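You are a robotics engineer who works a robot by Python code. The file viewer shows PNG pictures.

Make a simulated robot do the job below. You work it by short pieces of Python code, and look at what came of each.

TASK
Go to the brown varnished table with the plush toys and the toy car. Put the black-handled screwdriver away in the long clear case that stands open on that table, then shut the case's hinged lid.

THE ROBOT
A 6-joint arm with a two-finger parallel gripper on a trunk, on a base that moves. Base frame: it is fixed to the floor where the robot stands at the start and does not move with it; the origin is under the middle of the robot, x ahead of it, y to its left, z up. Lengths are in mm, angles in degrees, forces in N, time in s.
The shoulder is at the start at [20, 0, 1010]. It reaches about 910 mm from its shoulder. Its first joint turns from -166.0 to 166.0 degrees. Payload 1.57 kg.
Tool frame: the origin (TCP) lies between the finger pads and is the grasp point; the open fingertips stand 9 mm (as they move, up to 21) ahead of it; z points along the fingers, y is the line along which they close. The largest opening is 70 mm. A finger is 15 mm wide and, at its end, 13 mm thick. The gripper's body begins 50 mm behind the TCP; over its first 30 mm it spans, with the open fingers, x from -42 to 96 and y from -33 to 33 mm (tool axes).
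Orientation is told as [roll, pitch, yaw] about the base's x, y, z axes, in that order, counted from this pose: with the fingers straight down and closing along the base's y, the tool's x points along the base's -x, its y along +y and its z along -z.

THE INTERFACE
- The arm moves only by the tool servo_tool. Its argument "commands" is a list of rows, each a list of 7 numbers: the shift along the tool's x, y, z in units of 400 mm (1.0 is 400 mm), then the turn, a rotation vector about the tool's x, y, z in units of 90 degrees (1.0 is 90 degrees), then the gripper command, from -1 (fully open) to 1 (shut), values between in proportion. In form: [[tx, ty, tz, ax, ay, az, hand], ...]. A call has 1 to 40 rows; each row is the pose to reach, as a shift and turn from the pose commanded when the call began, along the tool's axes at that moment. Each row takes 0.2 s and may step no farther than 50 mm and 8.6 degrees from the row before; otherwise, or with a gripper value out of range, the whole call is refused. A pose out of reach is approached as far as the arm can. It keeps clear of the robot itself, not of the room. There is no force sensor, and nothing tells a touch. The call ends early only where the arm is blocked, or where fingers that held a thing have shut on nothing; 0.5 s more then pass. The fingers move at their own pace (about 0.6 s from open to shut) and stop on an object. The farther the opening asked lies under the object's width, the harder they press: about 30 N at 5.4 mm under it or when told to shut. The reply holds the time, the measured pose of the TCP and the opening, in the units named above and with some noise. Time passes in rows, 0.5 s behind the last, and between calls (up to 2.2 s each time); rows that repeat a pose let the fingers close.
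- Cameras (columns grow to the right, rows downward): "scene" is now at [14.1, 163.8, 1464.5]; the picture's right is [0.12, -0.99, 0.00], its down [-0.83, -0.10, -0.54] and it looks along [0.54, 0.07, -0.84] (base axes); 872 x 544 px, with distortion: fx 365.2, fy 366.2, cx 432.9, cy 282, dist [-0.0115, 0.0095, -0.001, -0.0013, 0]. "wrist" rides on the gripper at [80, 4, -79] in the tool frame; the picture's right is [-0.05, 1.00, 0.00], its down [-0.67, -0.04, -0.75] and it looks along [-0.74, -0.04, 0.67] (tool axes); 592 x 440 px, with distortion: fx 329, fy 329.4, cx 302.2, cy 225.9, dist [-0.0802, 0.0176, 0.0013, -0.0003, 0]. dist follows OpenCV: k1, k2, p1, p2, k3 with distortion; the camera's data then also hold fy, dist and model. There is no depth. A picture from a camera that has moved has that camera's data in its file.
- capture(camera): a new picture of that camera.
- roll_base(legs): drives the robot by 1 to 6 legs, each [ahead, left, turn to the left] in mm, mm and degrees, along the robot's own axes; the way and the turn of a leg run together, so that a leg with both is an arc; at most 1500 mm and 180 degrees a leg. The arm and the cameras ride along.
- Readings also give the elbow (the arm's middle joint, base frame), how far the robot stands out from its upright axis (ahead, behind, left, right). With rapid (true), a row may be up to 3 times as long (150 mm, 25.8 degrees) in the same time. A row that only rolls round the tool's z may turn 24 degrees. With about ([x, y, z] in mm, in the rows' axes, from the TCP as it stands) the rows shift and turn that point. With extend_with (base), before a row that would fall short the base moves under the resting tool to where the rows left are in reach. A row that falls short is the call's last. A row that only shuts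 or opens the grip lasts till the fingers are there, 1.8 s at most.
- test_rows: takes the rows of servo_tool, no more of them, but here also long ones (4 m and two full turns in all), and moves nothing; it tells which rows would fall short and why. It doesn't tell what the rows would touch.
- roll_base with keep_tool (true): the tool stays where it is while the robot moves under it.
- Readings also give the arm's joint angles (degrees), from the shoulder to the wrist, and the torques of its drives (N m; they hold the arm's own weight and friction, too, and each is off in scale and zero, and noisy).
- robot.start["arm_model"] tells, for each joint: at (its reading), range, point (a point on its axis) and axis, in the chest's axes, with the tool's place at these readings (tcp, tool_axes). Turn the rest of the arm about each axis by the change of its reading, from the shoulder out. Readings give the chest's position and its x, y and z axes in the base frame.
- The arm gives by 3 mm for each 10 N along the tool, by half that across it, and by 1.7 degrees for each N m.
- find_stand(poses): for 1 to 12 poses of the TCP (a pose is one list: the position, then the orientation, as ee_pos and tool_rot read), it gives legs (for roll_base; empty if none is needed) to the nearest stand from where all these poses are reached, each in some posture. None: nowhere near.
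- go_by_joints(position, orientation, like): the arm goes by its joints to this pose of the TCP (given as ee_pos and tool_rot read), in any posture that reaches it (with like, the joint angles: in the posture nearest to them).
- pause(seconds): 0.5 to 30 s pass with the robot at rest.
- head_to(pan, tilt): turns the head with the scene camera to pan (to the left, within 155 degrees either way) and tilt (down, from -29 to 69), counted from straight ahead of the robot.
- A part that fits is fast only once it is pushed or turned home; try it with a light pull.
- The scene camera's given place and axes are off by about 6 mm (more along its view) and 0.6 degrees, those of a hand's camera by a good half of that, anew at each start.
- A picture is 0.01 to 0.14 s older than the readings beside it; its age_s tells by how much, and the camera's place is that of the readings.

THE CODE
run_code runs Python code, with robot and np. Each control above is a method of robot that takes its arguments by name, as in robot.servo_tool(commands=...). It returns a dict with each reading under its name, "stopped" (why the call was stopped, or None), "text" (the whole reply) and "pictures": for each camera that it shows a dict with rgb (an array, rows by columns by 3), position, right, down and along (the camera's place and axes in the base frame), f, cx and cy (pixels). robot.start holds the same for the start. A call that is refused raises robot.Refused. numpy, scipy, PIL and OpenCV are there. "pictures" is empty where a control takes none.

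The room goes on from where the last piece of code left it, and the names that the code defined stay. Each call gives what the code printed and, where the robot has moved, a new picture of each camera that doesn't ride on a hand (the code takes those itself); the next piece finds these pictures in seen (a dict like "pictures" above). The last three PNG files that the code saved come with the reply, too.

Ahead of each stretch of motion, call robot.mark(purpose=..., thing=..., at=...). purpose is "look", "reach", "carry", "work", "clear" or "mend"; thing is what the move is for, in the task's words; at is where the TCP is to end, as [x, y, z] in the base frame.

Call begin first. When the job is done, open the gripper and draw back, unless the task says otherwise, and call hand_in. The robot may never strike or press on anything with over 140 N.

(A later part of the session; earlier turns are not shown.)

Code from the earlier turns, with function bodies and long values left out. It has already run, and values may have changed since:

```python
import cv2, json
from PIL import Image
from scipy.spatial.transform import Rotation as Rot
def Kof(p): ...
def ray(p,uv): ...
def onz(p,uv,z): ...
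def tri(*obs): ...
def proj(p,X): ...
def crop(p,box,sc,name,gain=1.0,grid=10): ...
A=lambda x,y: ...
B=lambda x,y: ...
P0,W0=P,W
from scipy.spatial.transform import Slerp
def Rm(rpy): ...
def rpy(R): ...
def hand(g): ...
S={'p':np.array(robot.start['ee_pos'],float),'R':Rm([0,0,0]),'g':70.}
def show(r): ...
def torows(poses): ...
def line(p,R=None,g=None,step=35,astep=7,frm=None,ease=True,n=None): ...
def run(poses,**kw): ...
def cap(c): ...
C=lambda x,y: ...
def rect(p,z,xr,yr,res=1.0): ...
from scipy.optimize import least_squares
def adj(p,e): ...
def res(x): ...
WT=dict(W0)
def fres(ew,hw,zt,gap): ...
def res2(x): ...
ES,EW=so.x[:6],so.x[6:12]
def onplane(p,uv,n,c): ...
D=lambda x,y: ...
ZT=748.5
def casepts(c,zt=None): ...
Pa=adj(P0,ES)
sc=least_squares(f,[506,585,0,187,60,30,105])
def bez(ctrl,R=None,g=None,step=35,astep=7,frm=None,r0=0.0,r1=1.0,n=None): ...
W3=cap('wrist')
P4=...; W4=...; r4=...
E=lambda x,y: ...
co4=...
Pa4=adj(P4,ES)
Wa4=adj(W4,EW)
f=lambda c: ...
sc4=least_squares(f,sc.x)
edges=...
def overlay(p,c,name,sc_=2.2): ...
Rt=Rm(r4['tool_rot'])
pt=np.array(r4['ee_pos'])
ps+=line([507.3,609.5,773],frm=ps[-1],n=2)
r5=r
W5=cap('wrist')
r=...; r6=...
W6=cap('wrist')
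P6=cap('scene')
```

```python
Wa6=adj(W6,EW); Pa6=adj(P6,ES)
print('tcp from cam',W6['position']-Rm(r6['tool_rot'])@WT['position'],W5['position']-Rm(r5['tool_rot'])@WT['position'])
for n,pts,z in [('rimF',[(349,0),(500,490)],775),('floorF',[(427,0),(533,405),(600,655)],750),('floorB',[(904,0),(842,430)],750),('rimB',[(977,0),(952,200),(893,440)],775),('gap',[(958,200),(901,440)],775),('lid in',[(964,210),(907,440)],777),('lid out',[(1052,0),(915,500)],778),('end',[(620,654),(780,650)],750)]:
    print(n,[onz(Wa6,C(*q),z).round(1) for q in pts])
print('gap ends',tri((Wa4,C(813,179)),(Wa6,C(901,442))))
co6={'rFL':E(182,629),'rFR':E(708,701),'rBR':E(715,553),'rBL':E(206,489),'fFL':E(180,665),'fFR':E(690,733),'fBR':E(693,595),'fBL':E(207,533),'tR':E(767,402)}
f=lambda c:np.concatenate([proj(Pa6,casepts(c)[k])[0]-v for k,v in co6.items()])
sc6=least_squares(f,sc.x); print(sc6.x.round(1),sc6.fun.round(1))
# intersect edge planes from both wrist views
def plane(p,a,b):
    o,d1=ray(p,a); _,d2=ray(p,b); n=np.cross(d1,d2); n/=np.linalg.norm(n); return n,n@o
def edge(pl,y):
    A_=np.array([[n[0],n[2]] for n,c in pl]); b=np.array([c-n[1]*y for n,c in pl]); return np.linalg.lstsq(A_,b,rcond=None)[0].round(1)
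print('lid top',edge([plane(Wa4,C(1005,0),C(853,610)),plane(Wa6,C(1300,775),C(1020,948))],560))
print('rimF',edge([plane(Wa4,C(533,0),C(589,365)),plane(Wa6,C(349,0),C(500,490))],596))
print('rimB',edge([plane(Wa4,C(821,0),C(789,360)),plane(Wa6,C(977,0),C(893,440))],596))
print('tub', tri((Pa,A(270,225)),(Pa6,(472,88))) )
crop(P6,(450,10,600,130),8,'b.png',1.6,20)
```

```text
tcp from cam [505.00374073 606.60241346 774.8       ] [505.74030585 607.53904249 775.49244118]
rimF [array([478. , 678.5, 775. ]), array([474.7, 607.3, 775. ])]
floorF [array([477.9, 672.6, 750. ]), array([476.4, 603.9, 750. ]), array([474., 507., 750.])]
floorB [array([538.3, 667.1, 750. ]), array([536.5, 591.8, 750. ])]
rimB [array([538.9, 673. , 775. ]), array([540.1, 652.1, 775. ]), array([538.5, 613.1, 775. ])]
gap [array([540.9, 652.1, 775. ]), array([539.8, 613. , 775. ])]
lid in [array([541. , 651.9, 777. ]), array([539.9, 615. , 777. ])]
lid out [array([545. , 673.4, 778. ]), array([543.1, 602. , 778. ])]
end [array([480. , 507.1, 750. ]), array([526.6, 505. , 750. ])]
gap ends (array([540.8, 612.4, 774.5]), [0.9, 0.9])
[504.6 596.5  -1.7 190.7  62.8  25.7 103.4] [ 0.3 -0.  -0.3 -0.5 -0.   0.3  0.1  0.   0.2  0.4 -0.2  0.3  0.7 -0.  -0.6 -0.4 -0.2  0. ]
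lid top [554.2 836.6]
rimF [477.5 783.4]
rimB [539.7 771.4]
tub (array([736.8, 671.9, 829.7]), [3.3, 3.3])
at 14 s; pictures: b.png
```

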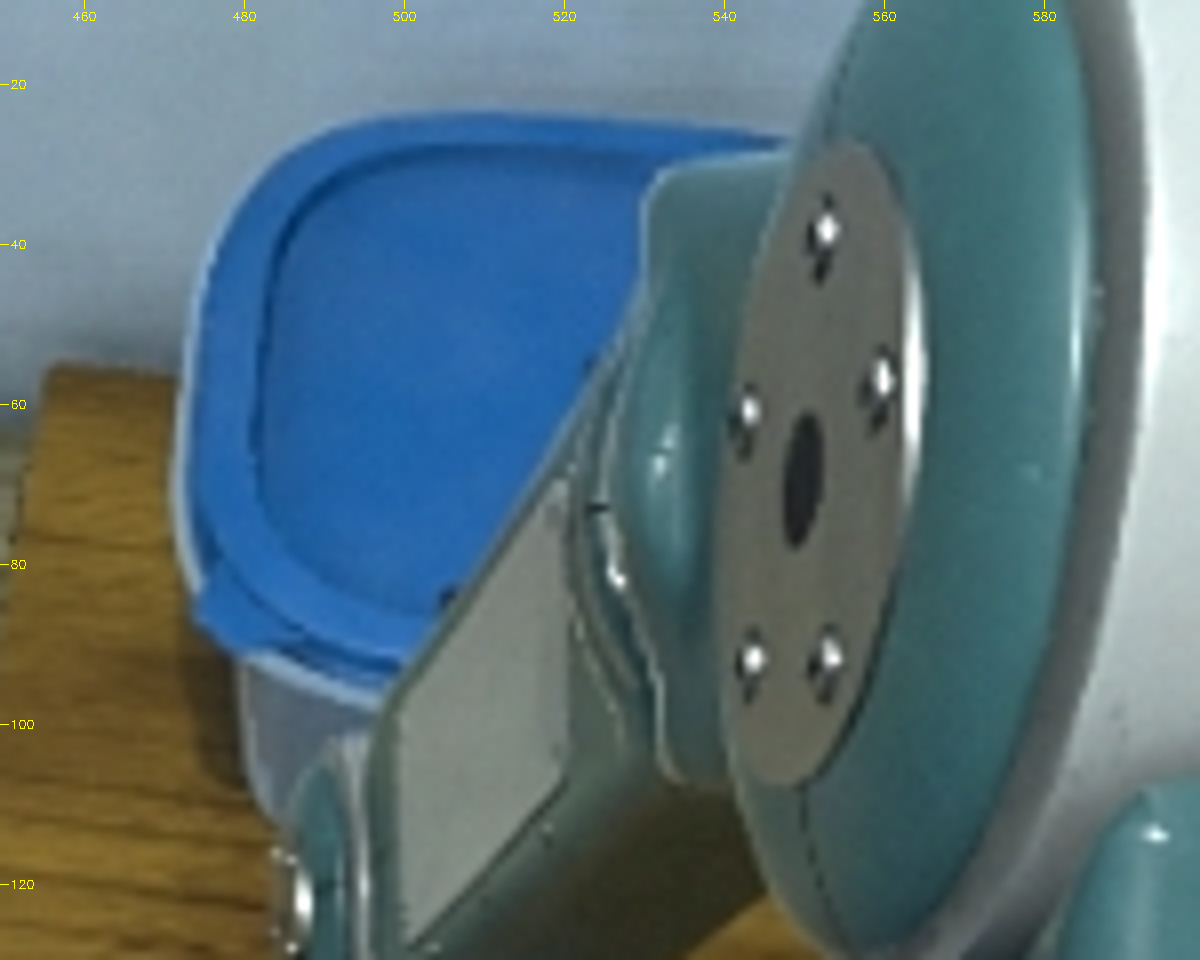

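```python
S['p']=np.array([505.4,607.5,774.5]); S['R']=Rm([0,0,-91.8]); Rk=S['R']
wp=[((505.4,607.5,790),23),((505.4,607,818),23),((507,605,848),14),((520,602,872),4),((545,599,882),0),((570,597,877),0),((582,596,861),0),((583,595.5,845),0)]
robot.mark(purpose='reach',thing="case's hinged lid",at=[583,595.5,845])
r=run([(np.array(p,float),Rk,g) for p,g in wp]); r7=r
W7=cap('wrist'); P7=cap('scene')
crop(W7,(0,0,592,440),2.2,'a.png',1.6,50)
crop(P7,(420,90,620,230),6,'b.png',1.6,20)
```

```text
{'stopped': None, 'time_s': 15.9, 'ee_pos': [582.5, 595.1, 844.0], 'tool_rot': [0.1, -0.1, -92.0], 'finger_gap': 0.1, 'joint angles': [-9.1, 43.0, 0.0, 89.1, -0.2, 47.7, 100.8], 'joint torques': [0.08, -21.94, 0.64, -6.0, 0.03, -0.2, 0.17], 'robot x, y, heading': [2.3, 509.9, -0.4]}
cmd [583.  595.5 845. ] [  0.    0.  -91.8] 0
at 16 s; pictures: scene, a.png, b.png
```

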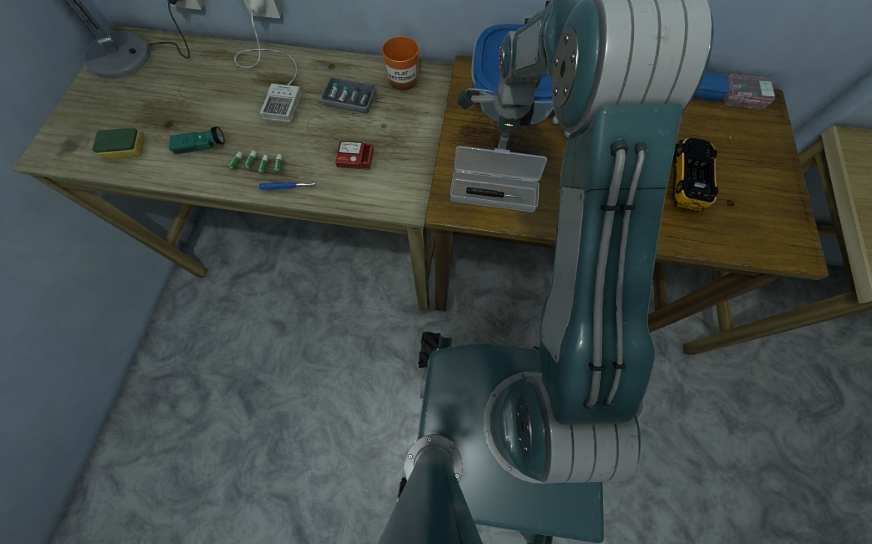

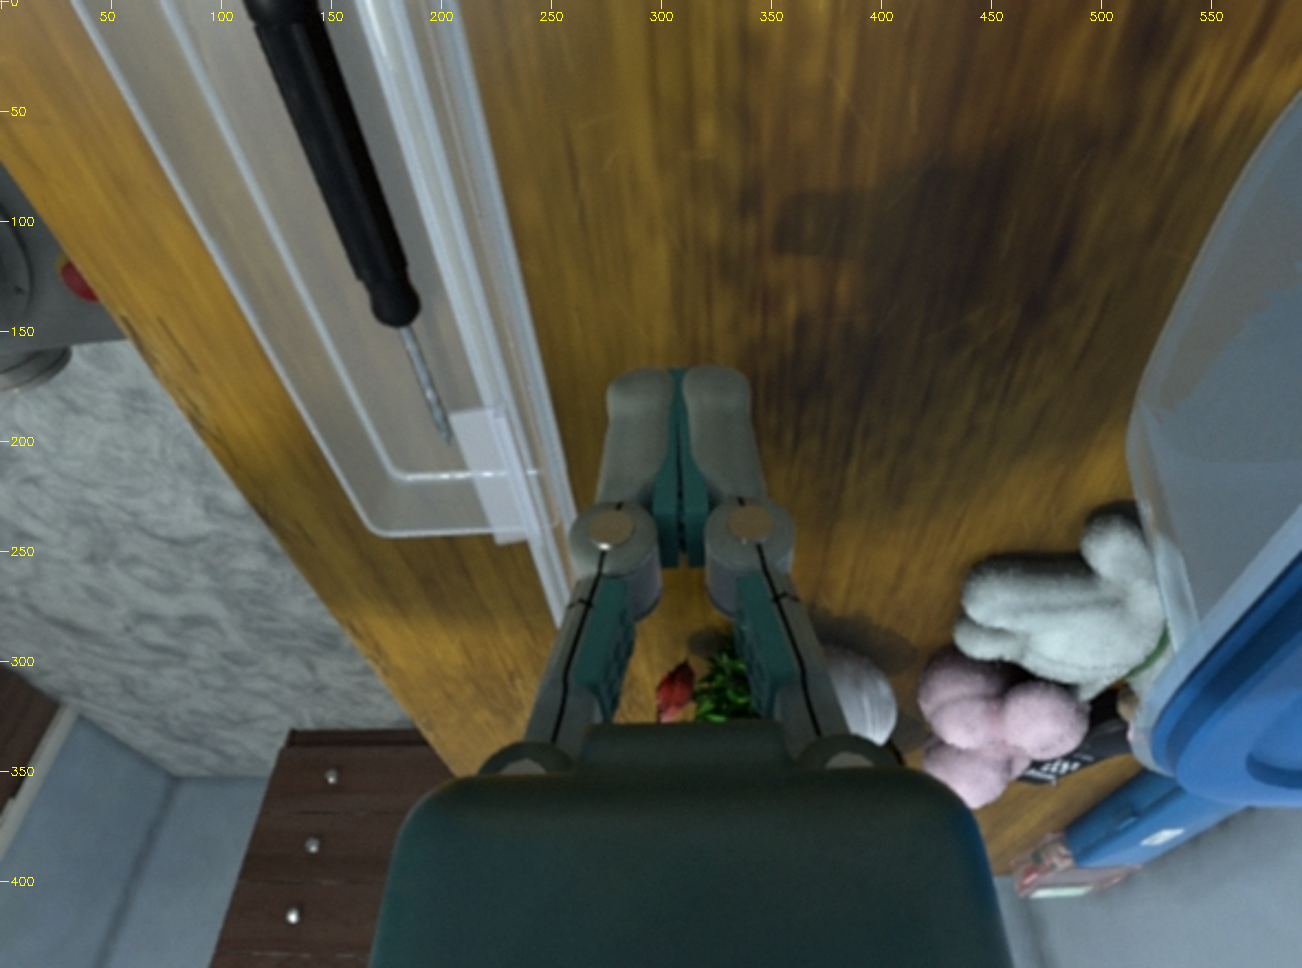

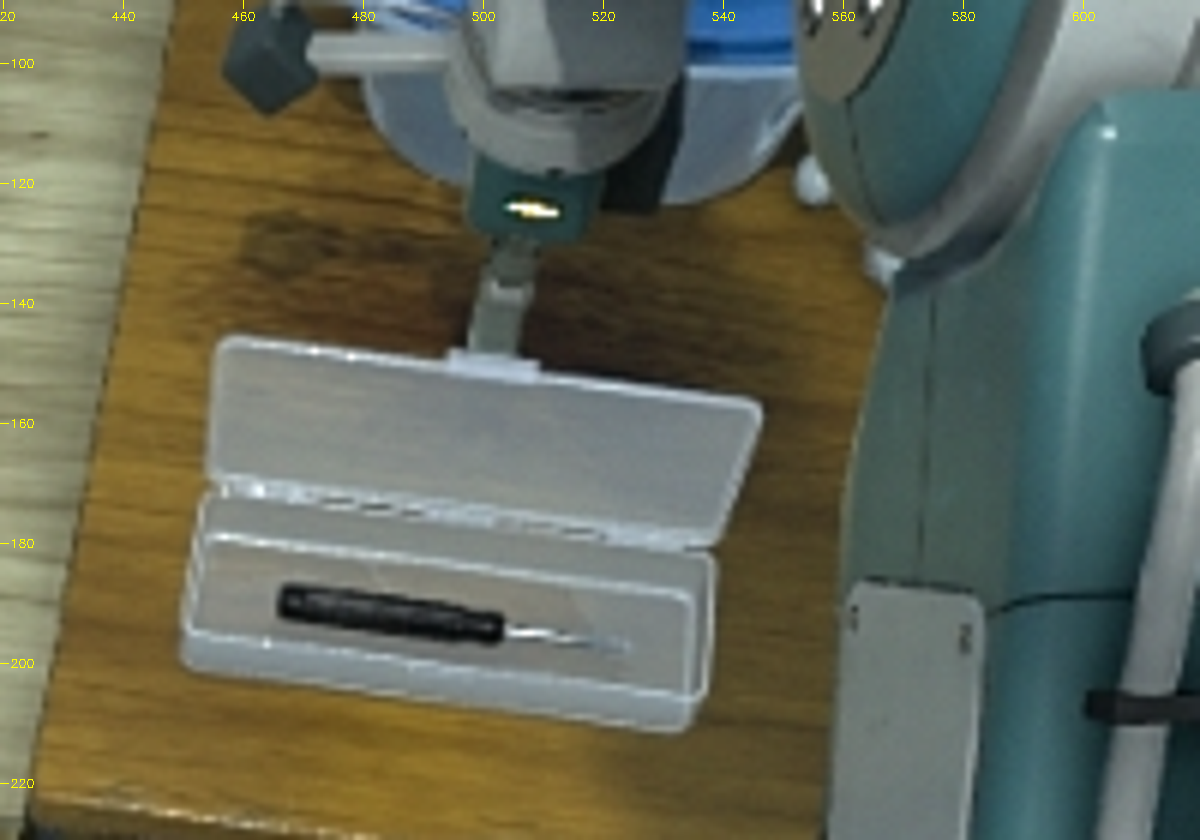

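```python
Wa7=adj(W7,EW)
print('rimF',edge([plane(Wa7,C(76,0),C(365,520)),plane(Wa6,C(349,0),C(500,490)),plane(Wa4,C(533,0),C(589,365))],596))
print('floorF',edge([plane(Wa7,C(163,0),C(392,468)),plane(Wa6,C(427,0),C(600,655))],596))
print('tab',tri((Wa7,C(449,411)),(Wa4,C(899,326))),tri((Wa7,C(496,545)),(Wa4,C(875,446))))
def arcp(th,rr=53,off=8.):
    t=np.radians(th); x=540-rr*np.cos(t)+off*np.sin(t)+8; z=775+rr*np.sin(t)+off*np.cos(t)+16
    return np.array([x,595.5+(583-x)*np.tan(np.radians(1.8))*0.6,z])
ps=[(arcp(t),Rk,0) for t in (104,96,87,77,67,57,47,37,28,20,14,10)]
robot.mark(purpose='work',thing="case's hinged lid",at=[float(v) for v in ps[-1][0]])
r=run(ps); r8=r
W8=cap('wrist'); P8=cap('scene')
crop(W8,(0,0,592,440),2.2,'a.png',1.6,50)
crop(P8,(420,90,620,230),6,'b.png',1.6,20)
```

```text
rimF [475.4 774.8]
floorF [474.9 745.9]
tab (array([548.5, 613.9, 841.9]), [0.2, 0.2]) (array([547.6, 582.9, 843.4]), [0.4, 0.4])
{'stopped': None, 'time_s': 18.9, 'ee_pos': [497.1, 596.5, 809.4], 'tool_rot': [0.2, -0.1, -91.9], 'finger_gap': 0.1, 'joint angles': [-10.7, 36.9, 0.0, 108.7, -0.2, 34.2, 102.5], 'joint torques': [-0.24, -18.72, 0.9, -4.66, 0.0, -0.17, 0.18], 'robot x, y, heading': [2.3, 509.9, -0.4]}
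cmd [497.2 597.1 808.1] [  0.    0.  -91.8] 0
at 19 s; pictures: scene, a.png, b.png
```

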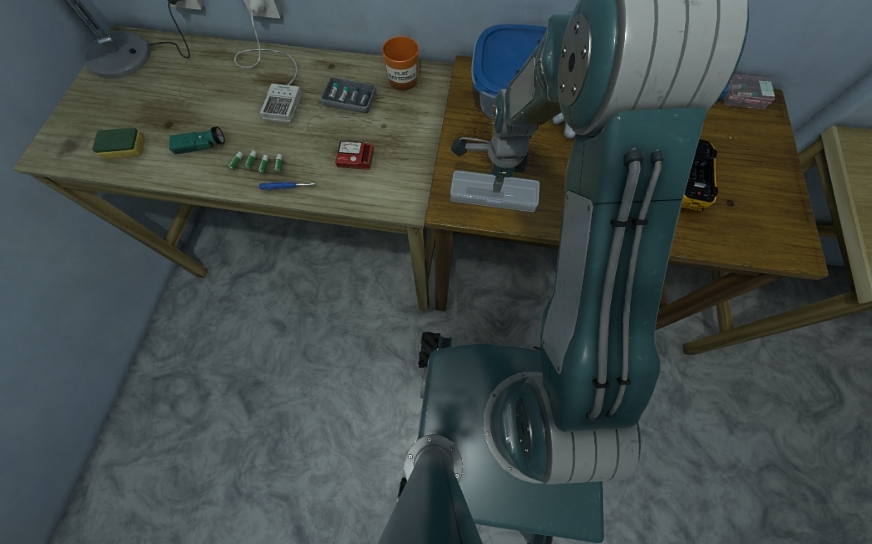

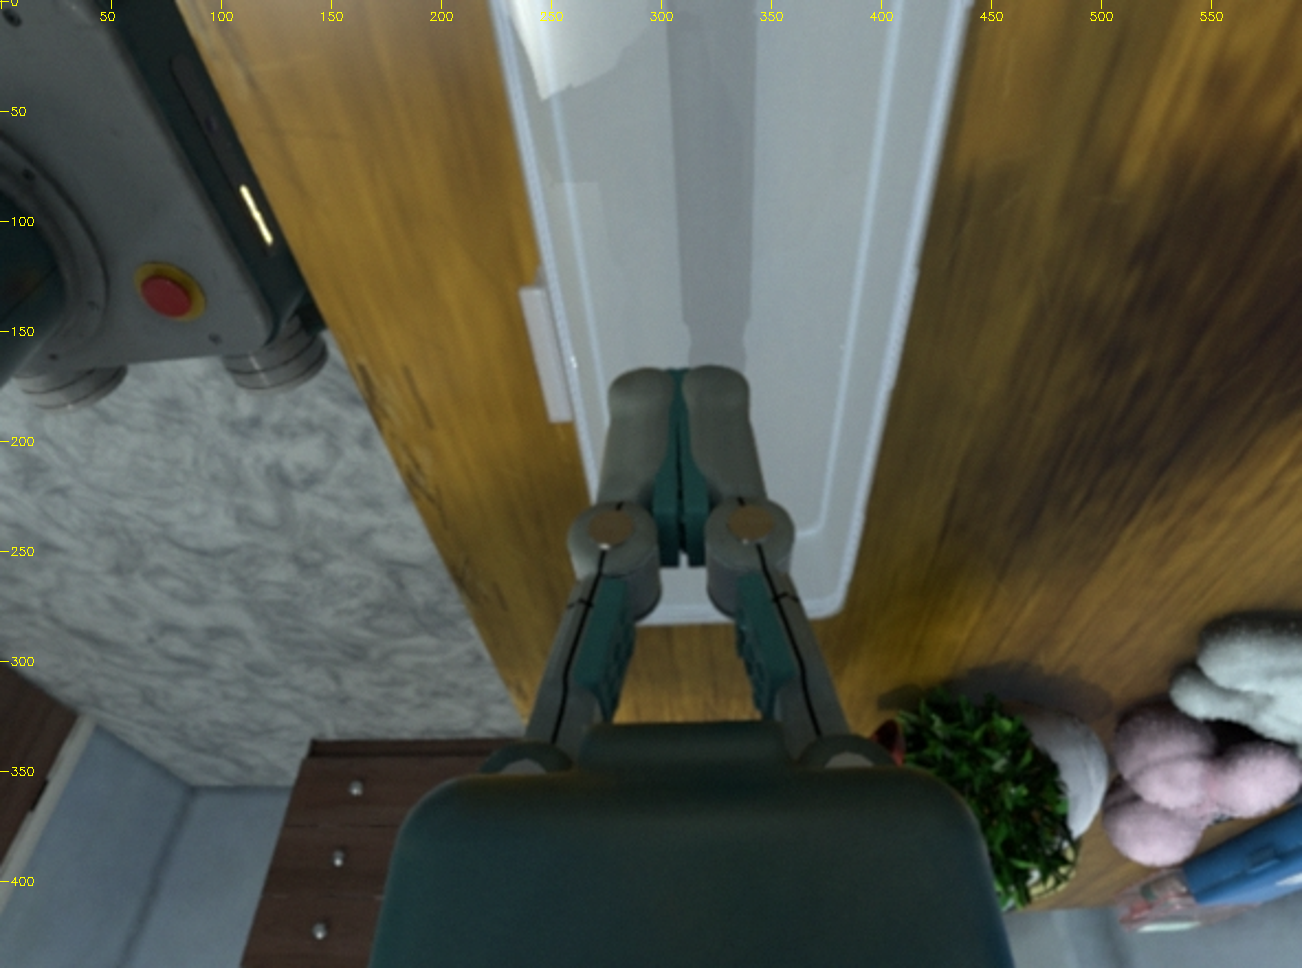

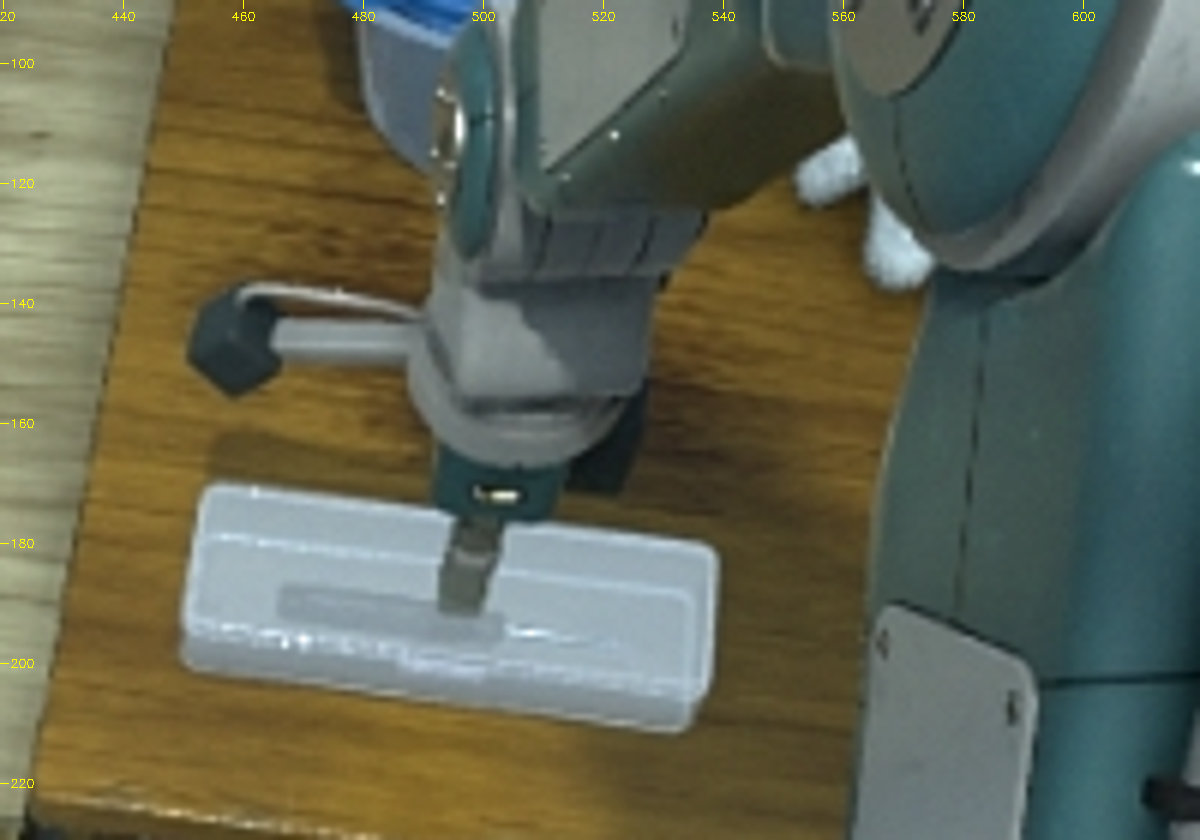

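```python
robot.mark(purpose='work',thing="case's hinged lid",at=[490,597,794])
ps=[(np.array(p,float),Rk,0) for p in [(491,597,805),(490,597,800),(490,597,796.5),(490,597,794)]]
r=run(ps); r9=r
W9=cap('wrist'); P9=cap('scene')
print('tcp from cam',W9['position']-Rm(r9['tool_rot'])@WT['position'])
crop(W9,(0,0,592,440),2.2,'a.png',1.6,50)
crop(P8,(440,160,550,220),11,'b.png',1.4,20)
crop(P9,(440,160,550,220),11,'c.png',1.4,20)
```

```text
{'stopped': None, 'time_s': 19.9, 'ee_pos': [489.5, 595.9, 802.6], 'tool_rot': [0.3, -0.1, -91.9], 'finger_gap': 0.1, 'joint angles': [-10.9, 37.4, 0.0, 110.0, -0.2, 32.3, 102.7], 'joint torques': [0.3, -11.94, 0.98, -3.24, -0.01, -0.86, 0.25], 'robot x, y, heading': [2.3, 509.9, -0.4]}
cmd [490. 597. 794.] [  0.    0.  -91.8] 0
tcp from cam [490.95331411 597.13815418 800.81814341]
at 20 s; pictures: scene, a.png, b.png, c.png
```

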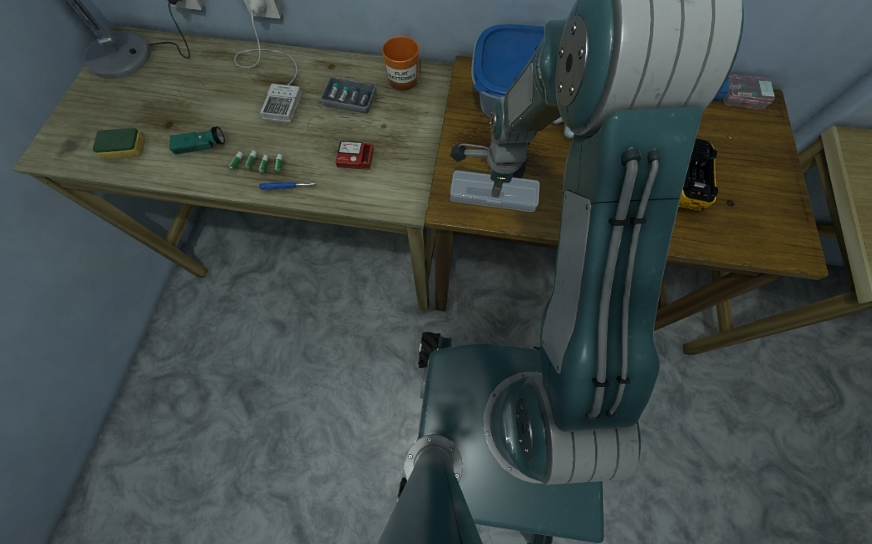

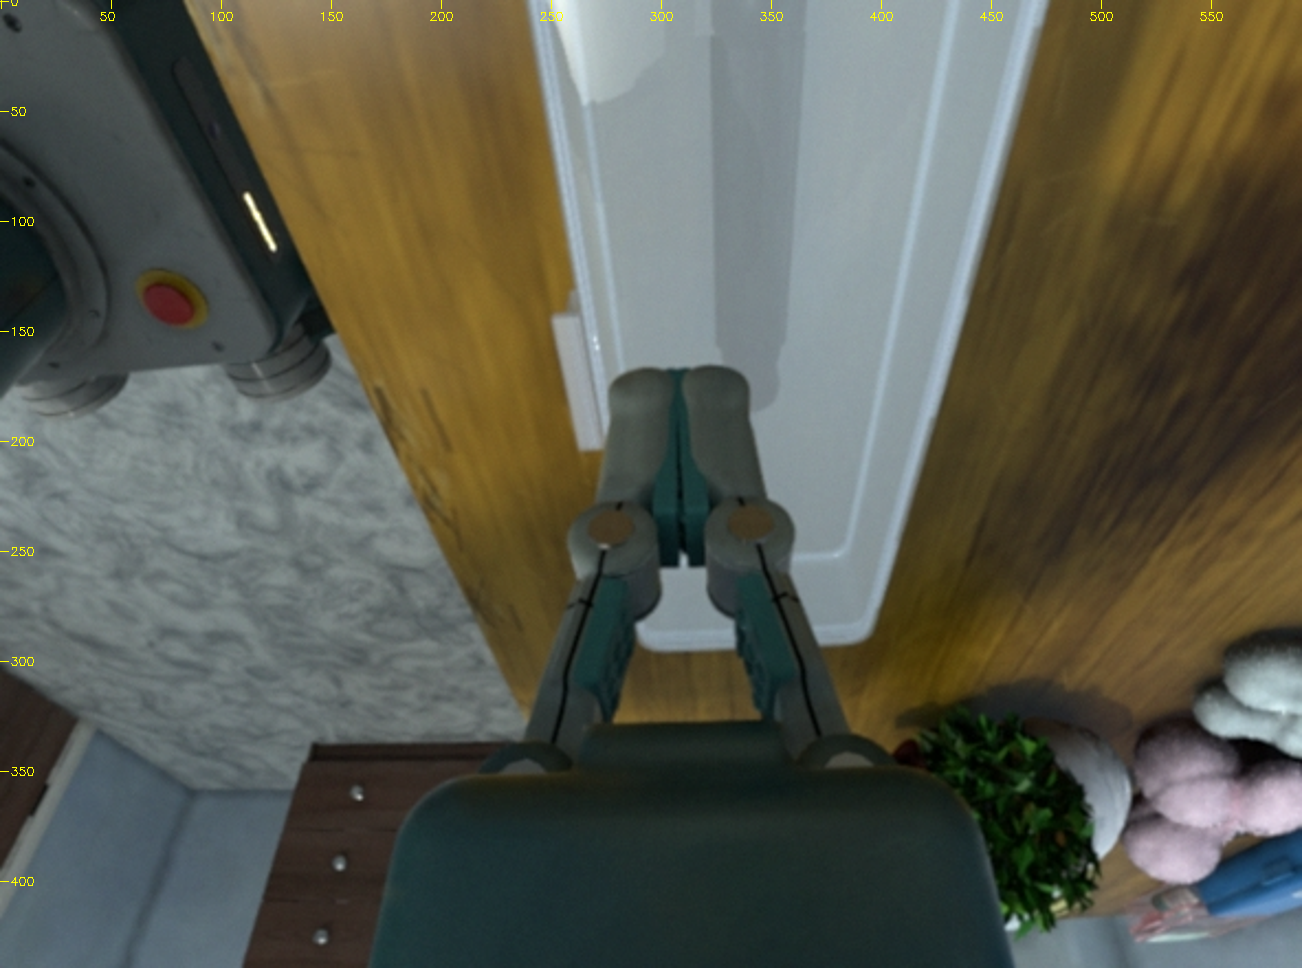

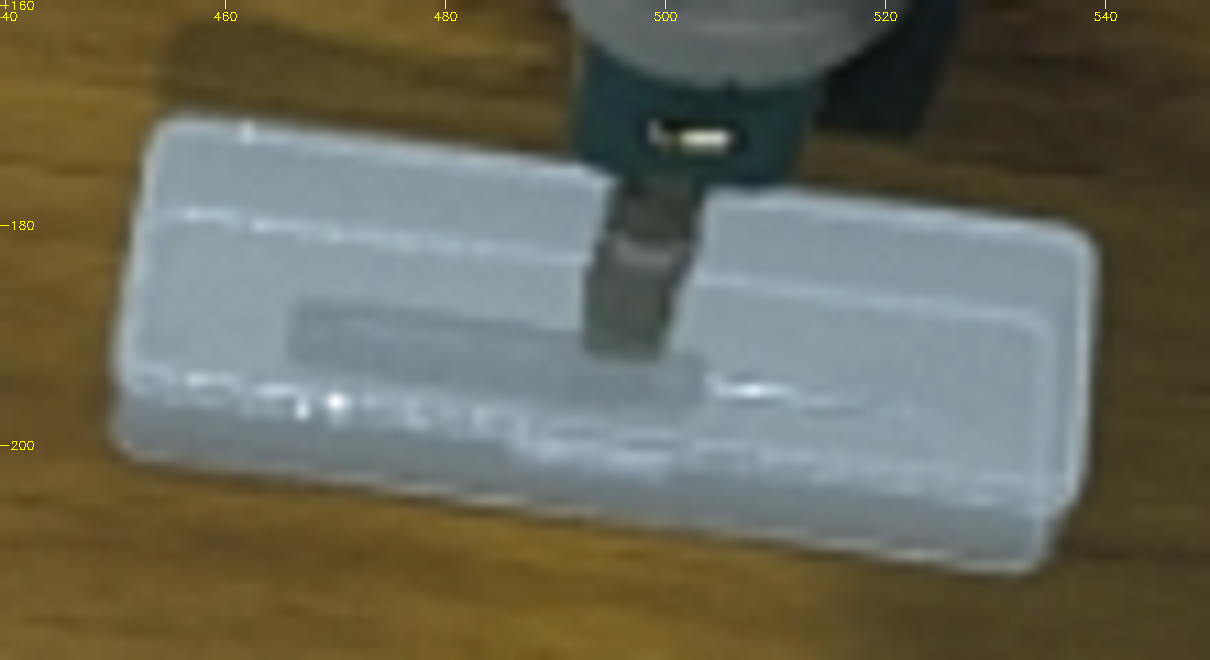

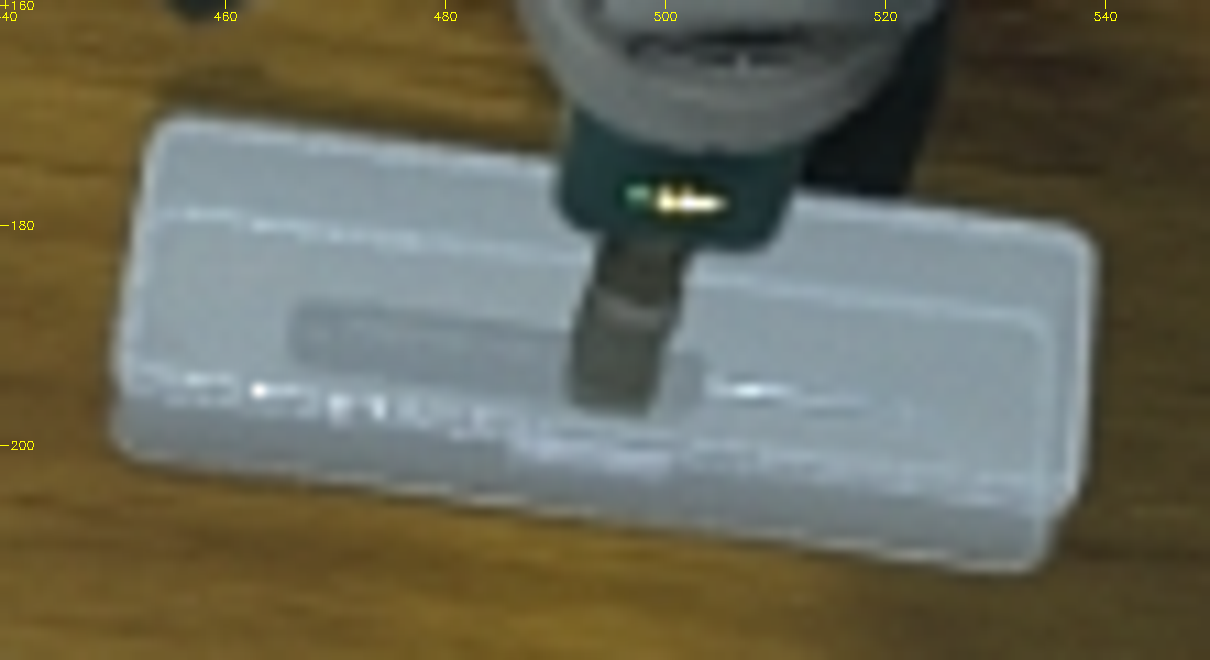

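```python
def avg(c,n=8):
    ps_=[cap(c) for _ in range(n)]; q=dict(ps_[0]); q['rgb']=np.mean([p['rgb'].astype(float) for p in ps_],0); return q
def ccrop(p,box,sc_,name,lo=60,hi=150,grid=10):
    q=dict(p); q['rgb']=np.clip((p['rgb'].astype(float)-lo)*255/(hi-lo),0,255); crop(q,box,sc_,name,1,grid)
W9a=avg('wrist'); P9a=avg('scene')
ccrop(W9a,(280,240,420,305),10,'a.png')
ccrop(W9a,(235,100,305,220),8,'b.png')
ccrop(P9a,(440,160,550,220),12,'c.png',50,170)
Wa9=adj(W9,EW); Wa8=adj(W8,EW)
for z in (776,778,780,782,784): print(z,[onz(Wa9,C(*q),z).round(1) for q in [(552,315),(578,451),(660,651),(730,649),(850,643)]])
print('open tab',tri((Wa7,C(449,411)),(Wa4,C(899,326))),tri((Wa7,C(496,545)),(Wa4,C(875,446))))
print('rim end W7',[onz(Wa7,C(*q),775).round(1) for q in [(395,537),(480,535)]])
```

```text
776 [array([470.1, 614.5, 776. ]), array([468.7, 581.5, 776. ]), array([477.7, 498.6, 776. ]), array([498. , 497.8, 776. ]), array([532.6, 497.6, 776. ])]
778 [array([470.6, 615.8, 778. ]), array([469.2, 583.5, 778. ]), array([478. , 502.2, 778. ]), array([497.9, 501.3, 778. ]), array([531.9, 501.1, 778. ])]
780 [array([471.1, 617.2, 780. ]), array([469.7, 585.4, 780. ]), array([478.4, 505.7, 780. ]), array([497.9, 504.9, 780. ]), array([531.2, 504.7, 780. ])]
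782 [array([471.5, 618.5, 782. ]), array([470.2, 587.4, 782. ]), array([478.7, 509.2, 782. ]), array([497.8, 508.4, 782. ]), array([530.5, 508.2, 782. ])]
784 [array([472. , 619.8, 784. ]), array([470.7, 589.3, 784. ]), array([479. , 512.7, 784. ]), array([497.8, 512. , 784. ]), array([529.8, 511.8, 784. ])]
open tab (array([548.5, 613.9, 841.9]), [0.2, 0.2]) (array([547.6, 582.9, 843.4]), [0.4, 0.4])
rim end W7 [array([480.5, 503.4, 775. ]), array([509.6, 501.9, 775. ])]
at 20 s; pictures: a.png, b.png, c.png
```

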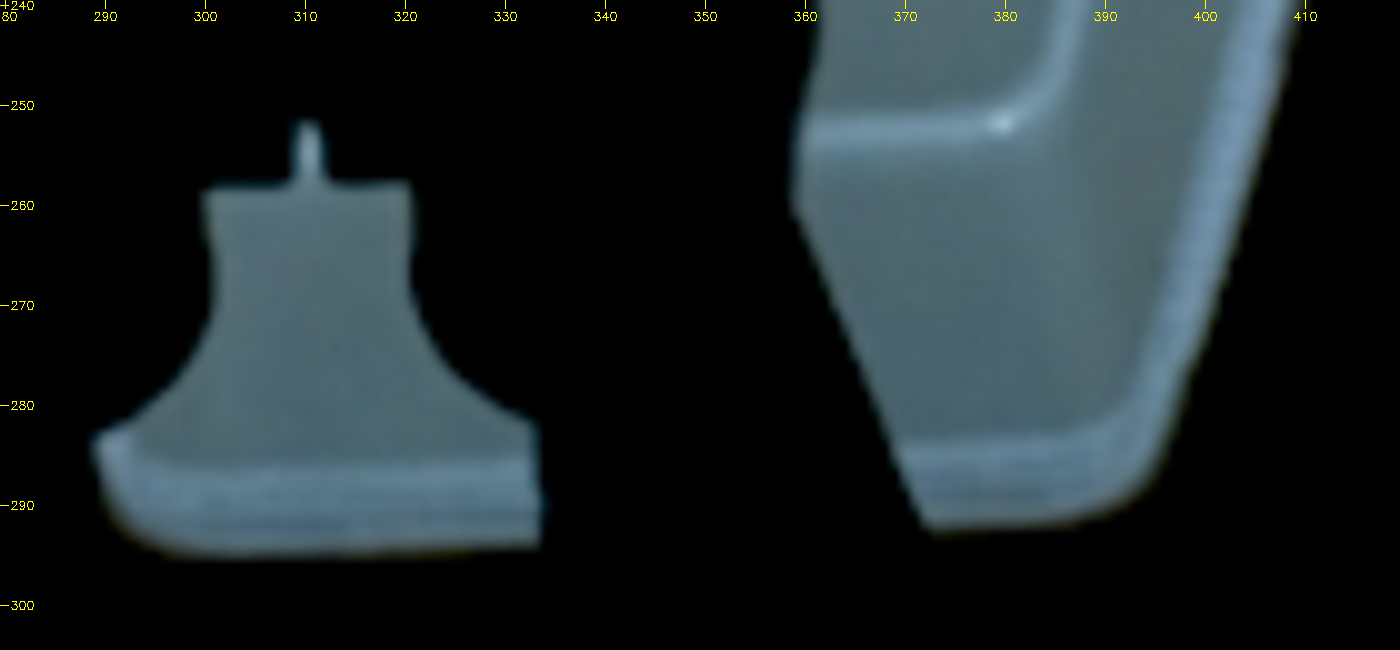

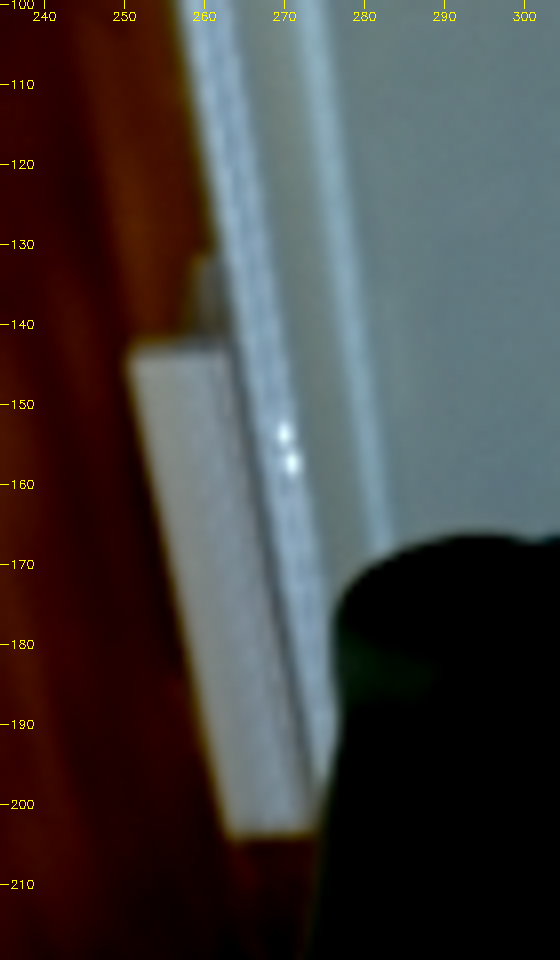

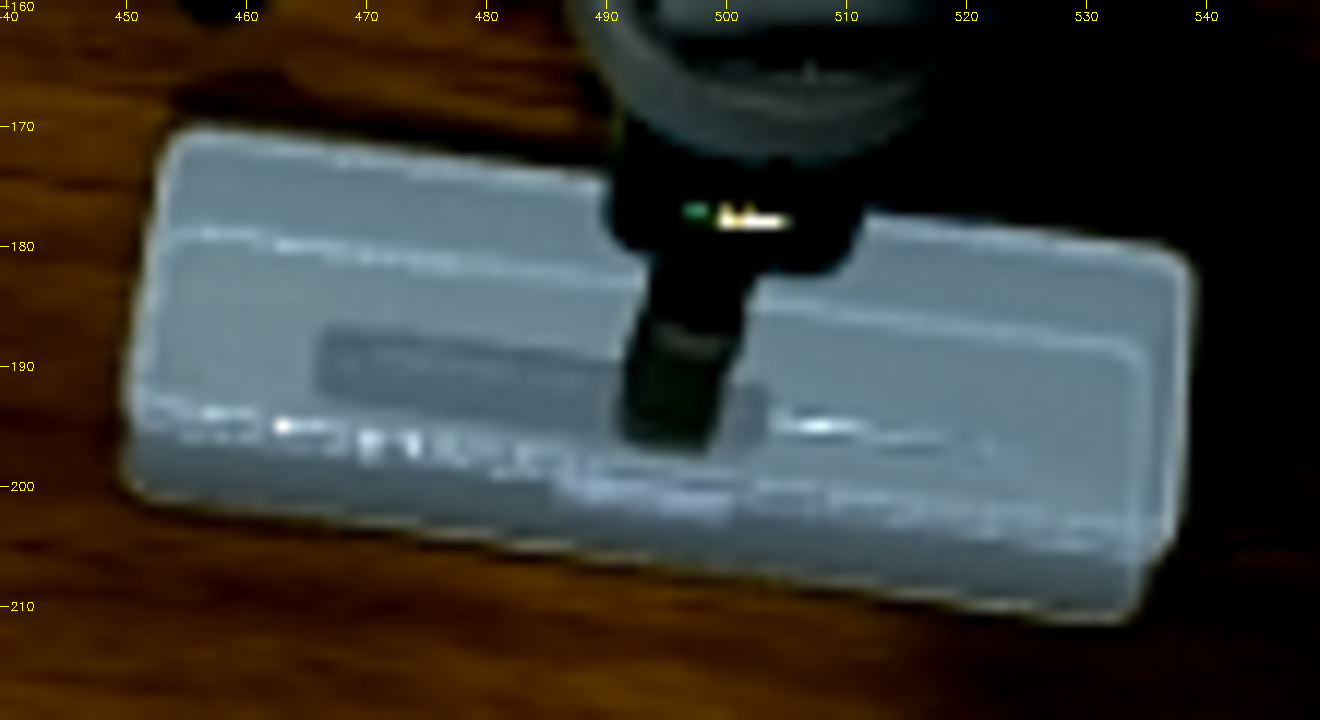

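```python
robot.mark(purpose='clear',thing="case's hinged lid",at=[470,597,920])
ps=[(np.array(p,float),Rk,g) for p,g in [((490,597,808),0),((489,597,832),10),((484,597,864),40),((476,597,896),70),((470,597,920),70)]]
r=run(ps); r10=r
W10=avg('wrist'); P10=avg('scene')
crop(W10,(0,0,592,440),2.2,'a.png',1.6,50)
ccrop(P10,(440,160,550,220),12,'b.png',30,170)
u=proj(adj(W10,EW),[505,502,778])[0].astype(int); ccrop(W10,(u[0]-55,u[1]-35,u[0]+55,u[1]+20),12,'c.png',40,150)
```

```text
{'stopped': None, 'time_s': 21.4, 'ee_pos': [469.1, 594.0, 919.4], 'tool_rot': [0.2, -0.3, -92.0], 'finger_gap': 69.8, 'joint angles': [-11.1, 21.7, 0.0, 112.1, -0.3, 46.0, 103.0], 'joint torques': [-0.3, -16.35, 0.67, -6.08, 0.06, 0.03, 0.26], 'robot x, y, heading': [2.3, 509.9, -0.4]}
cmd [470. 597. 920.] [  0.    0.  -91.8] 70
at 21 s; pictures: scene, a.png, b.png, c.png
```

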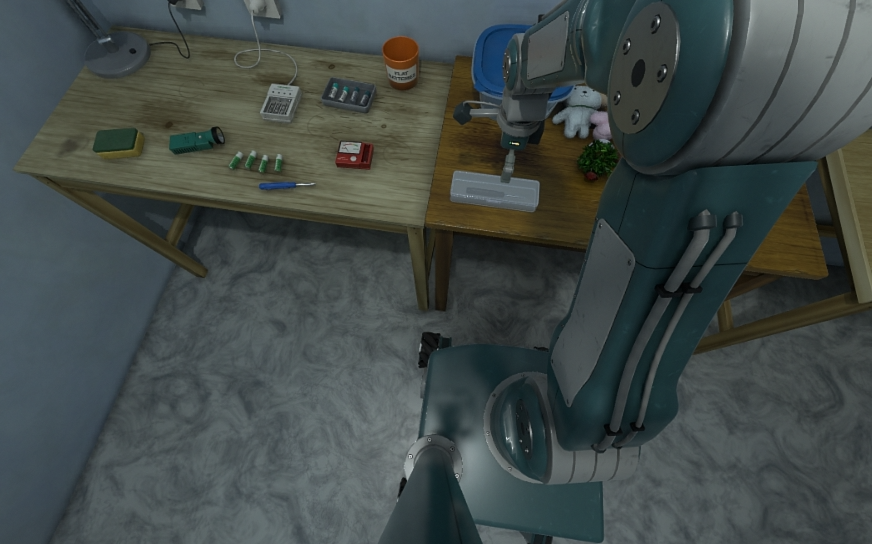

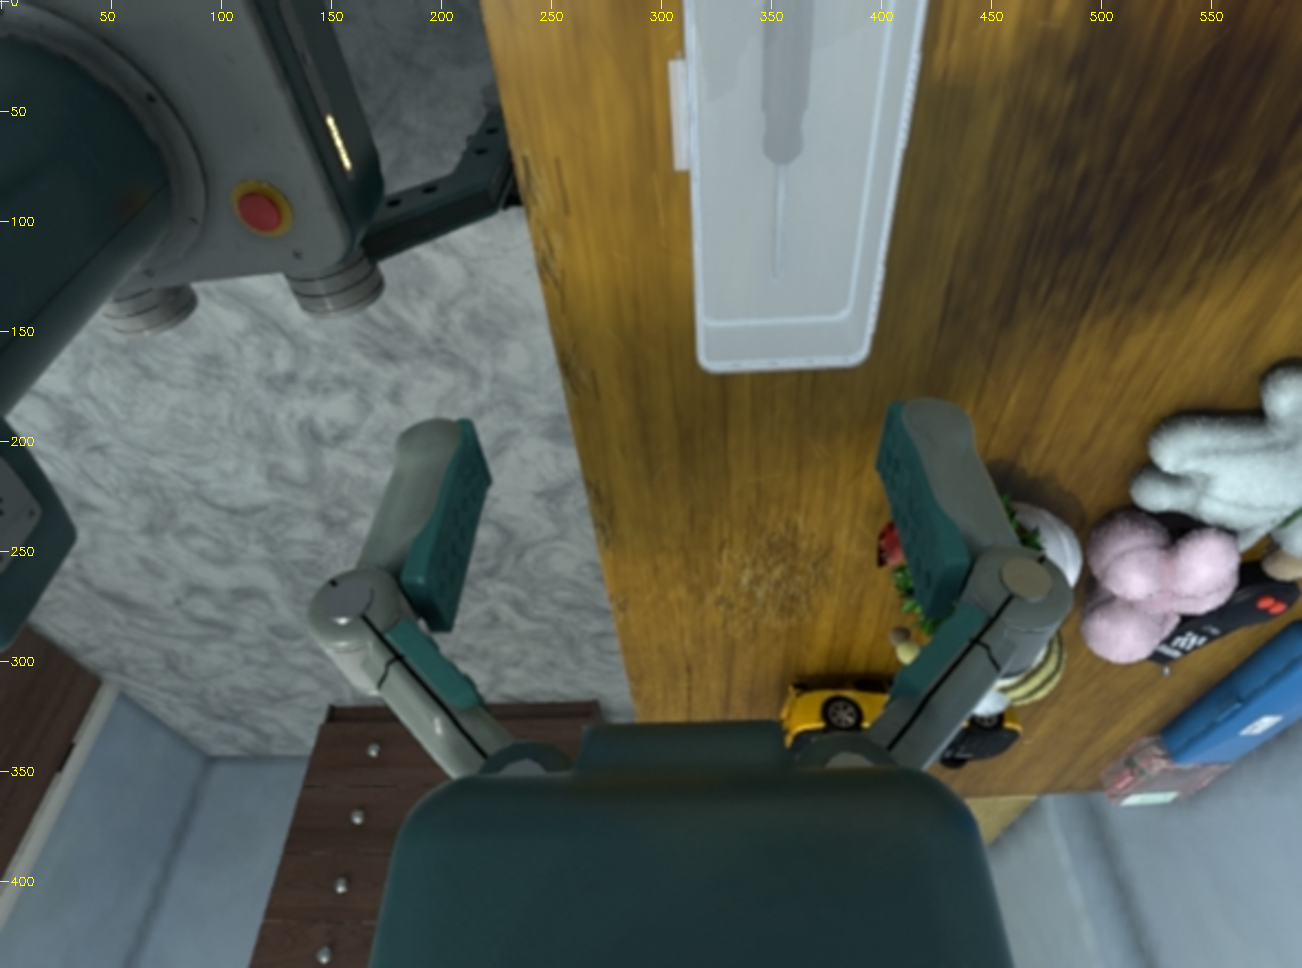

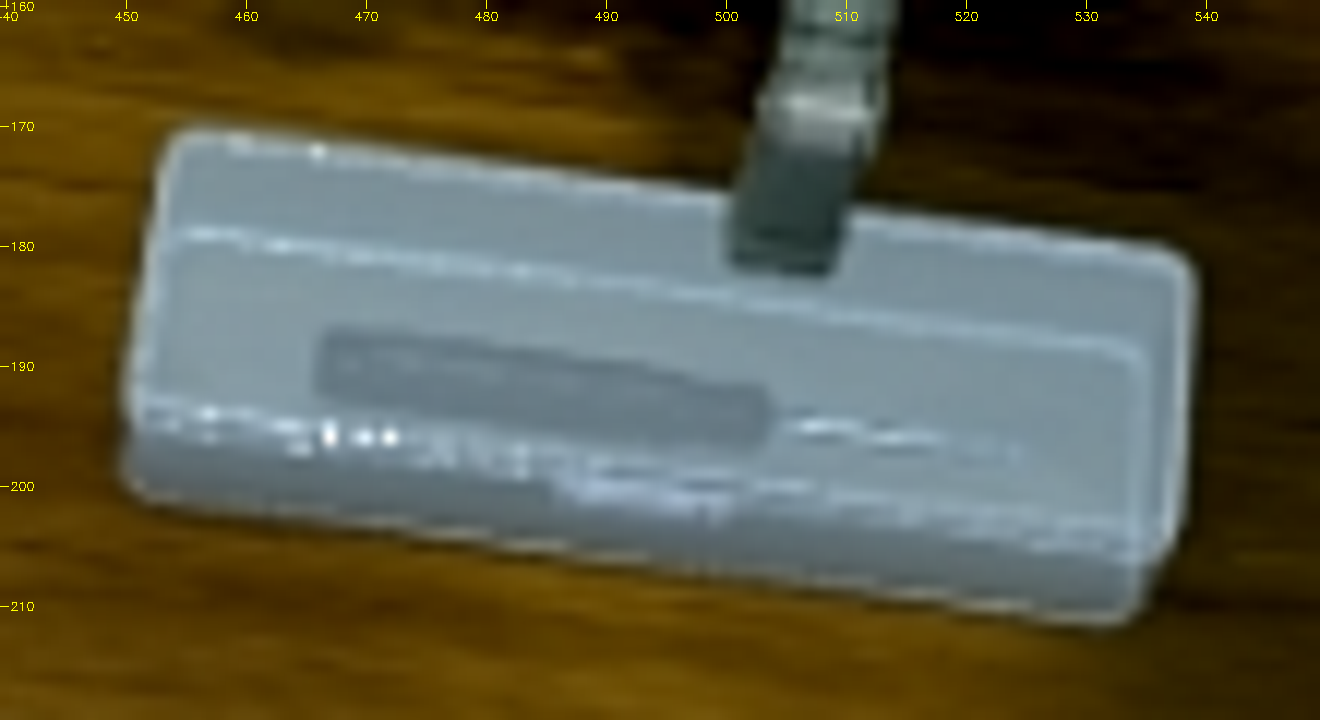

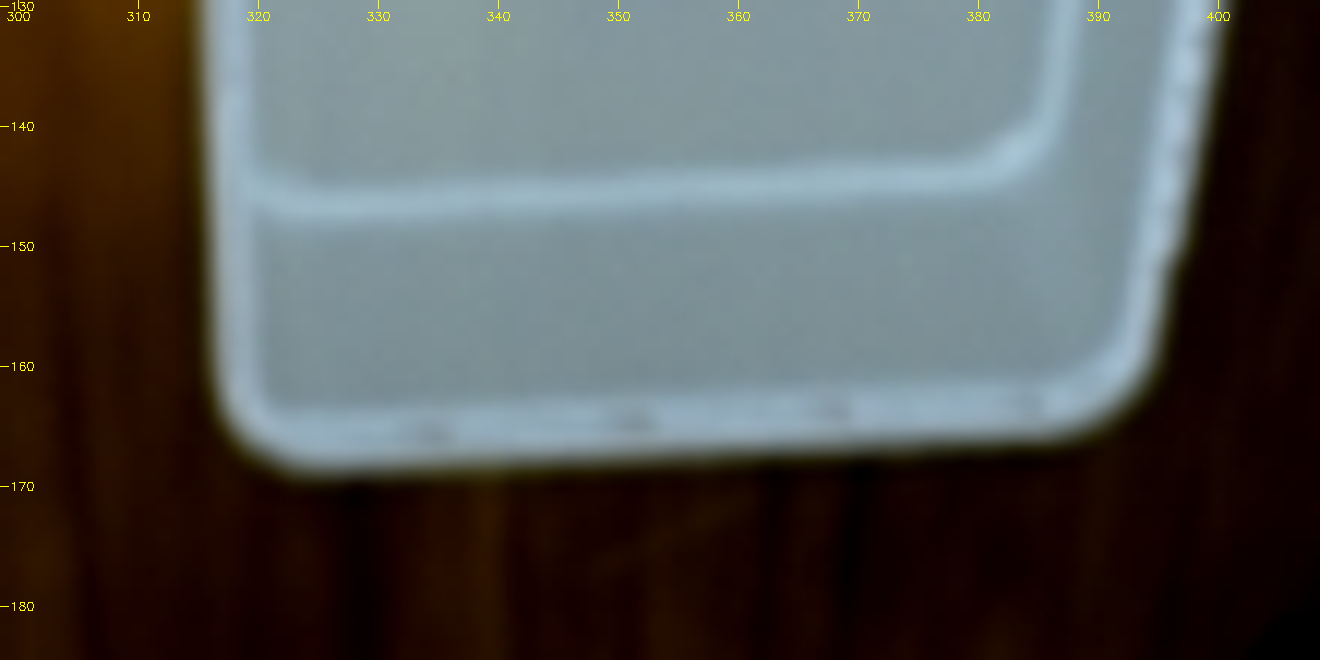

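Request:
hand_in()

```text
Handed in.
```

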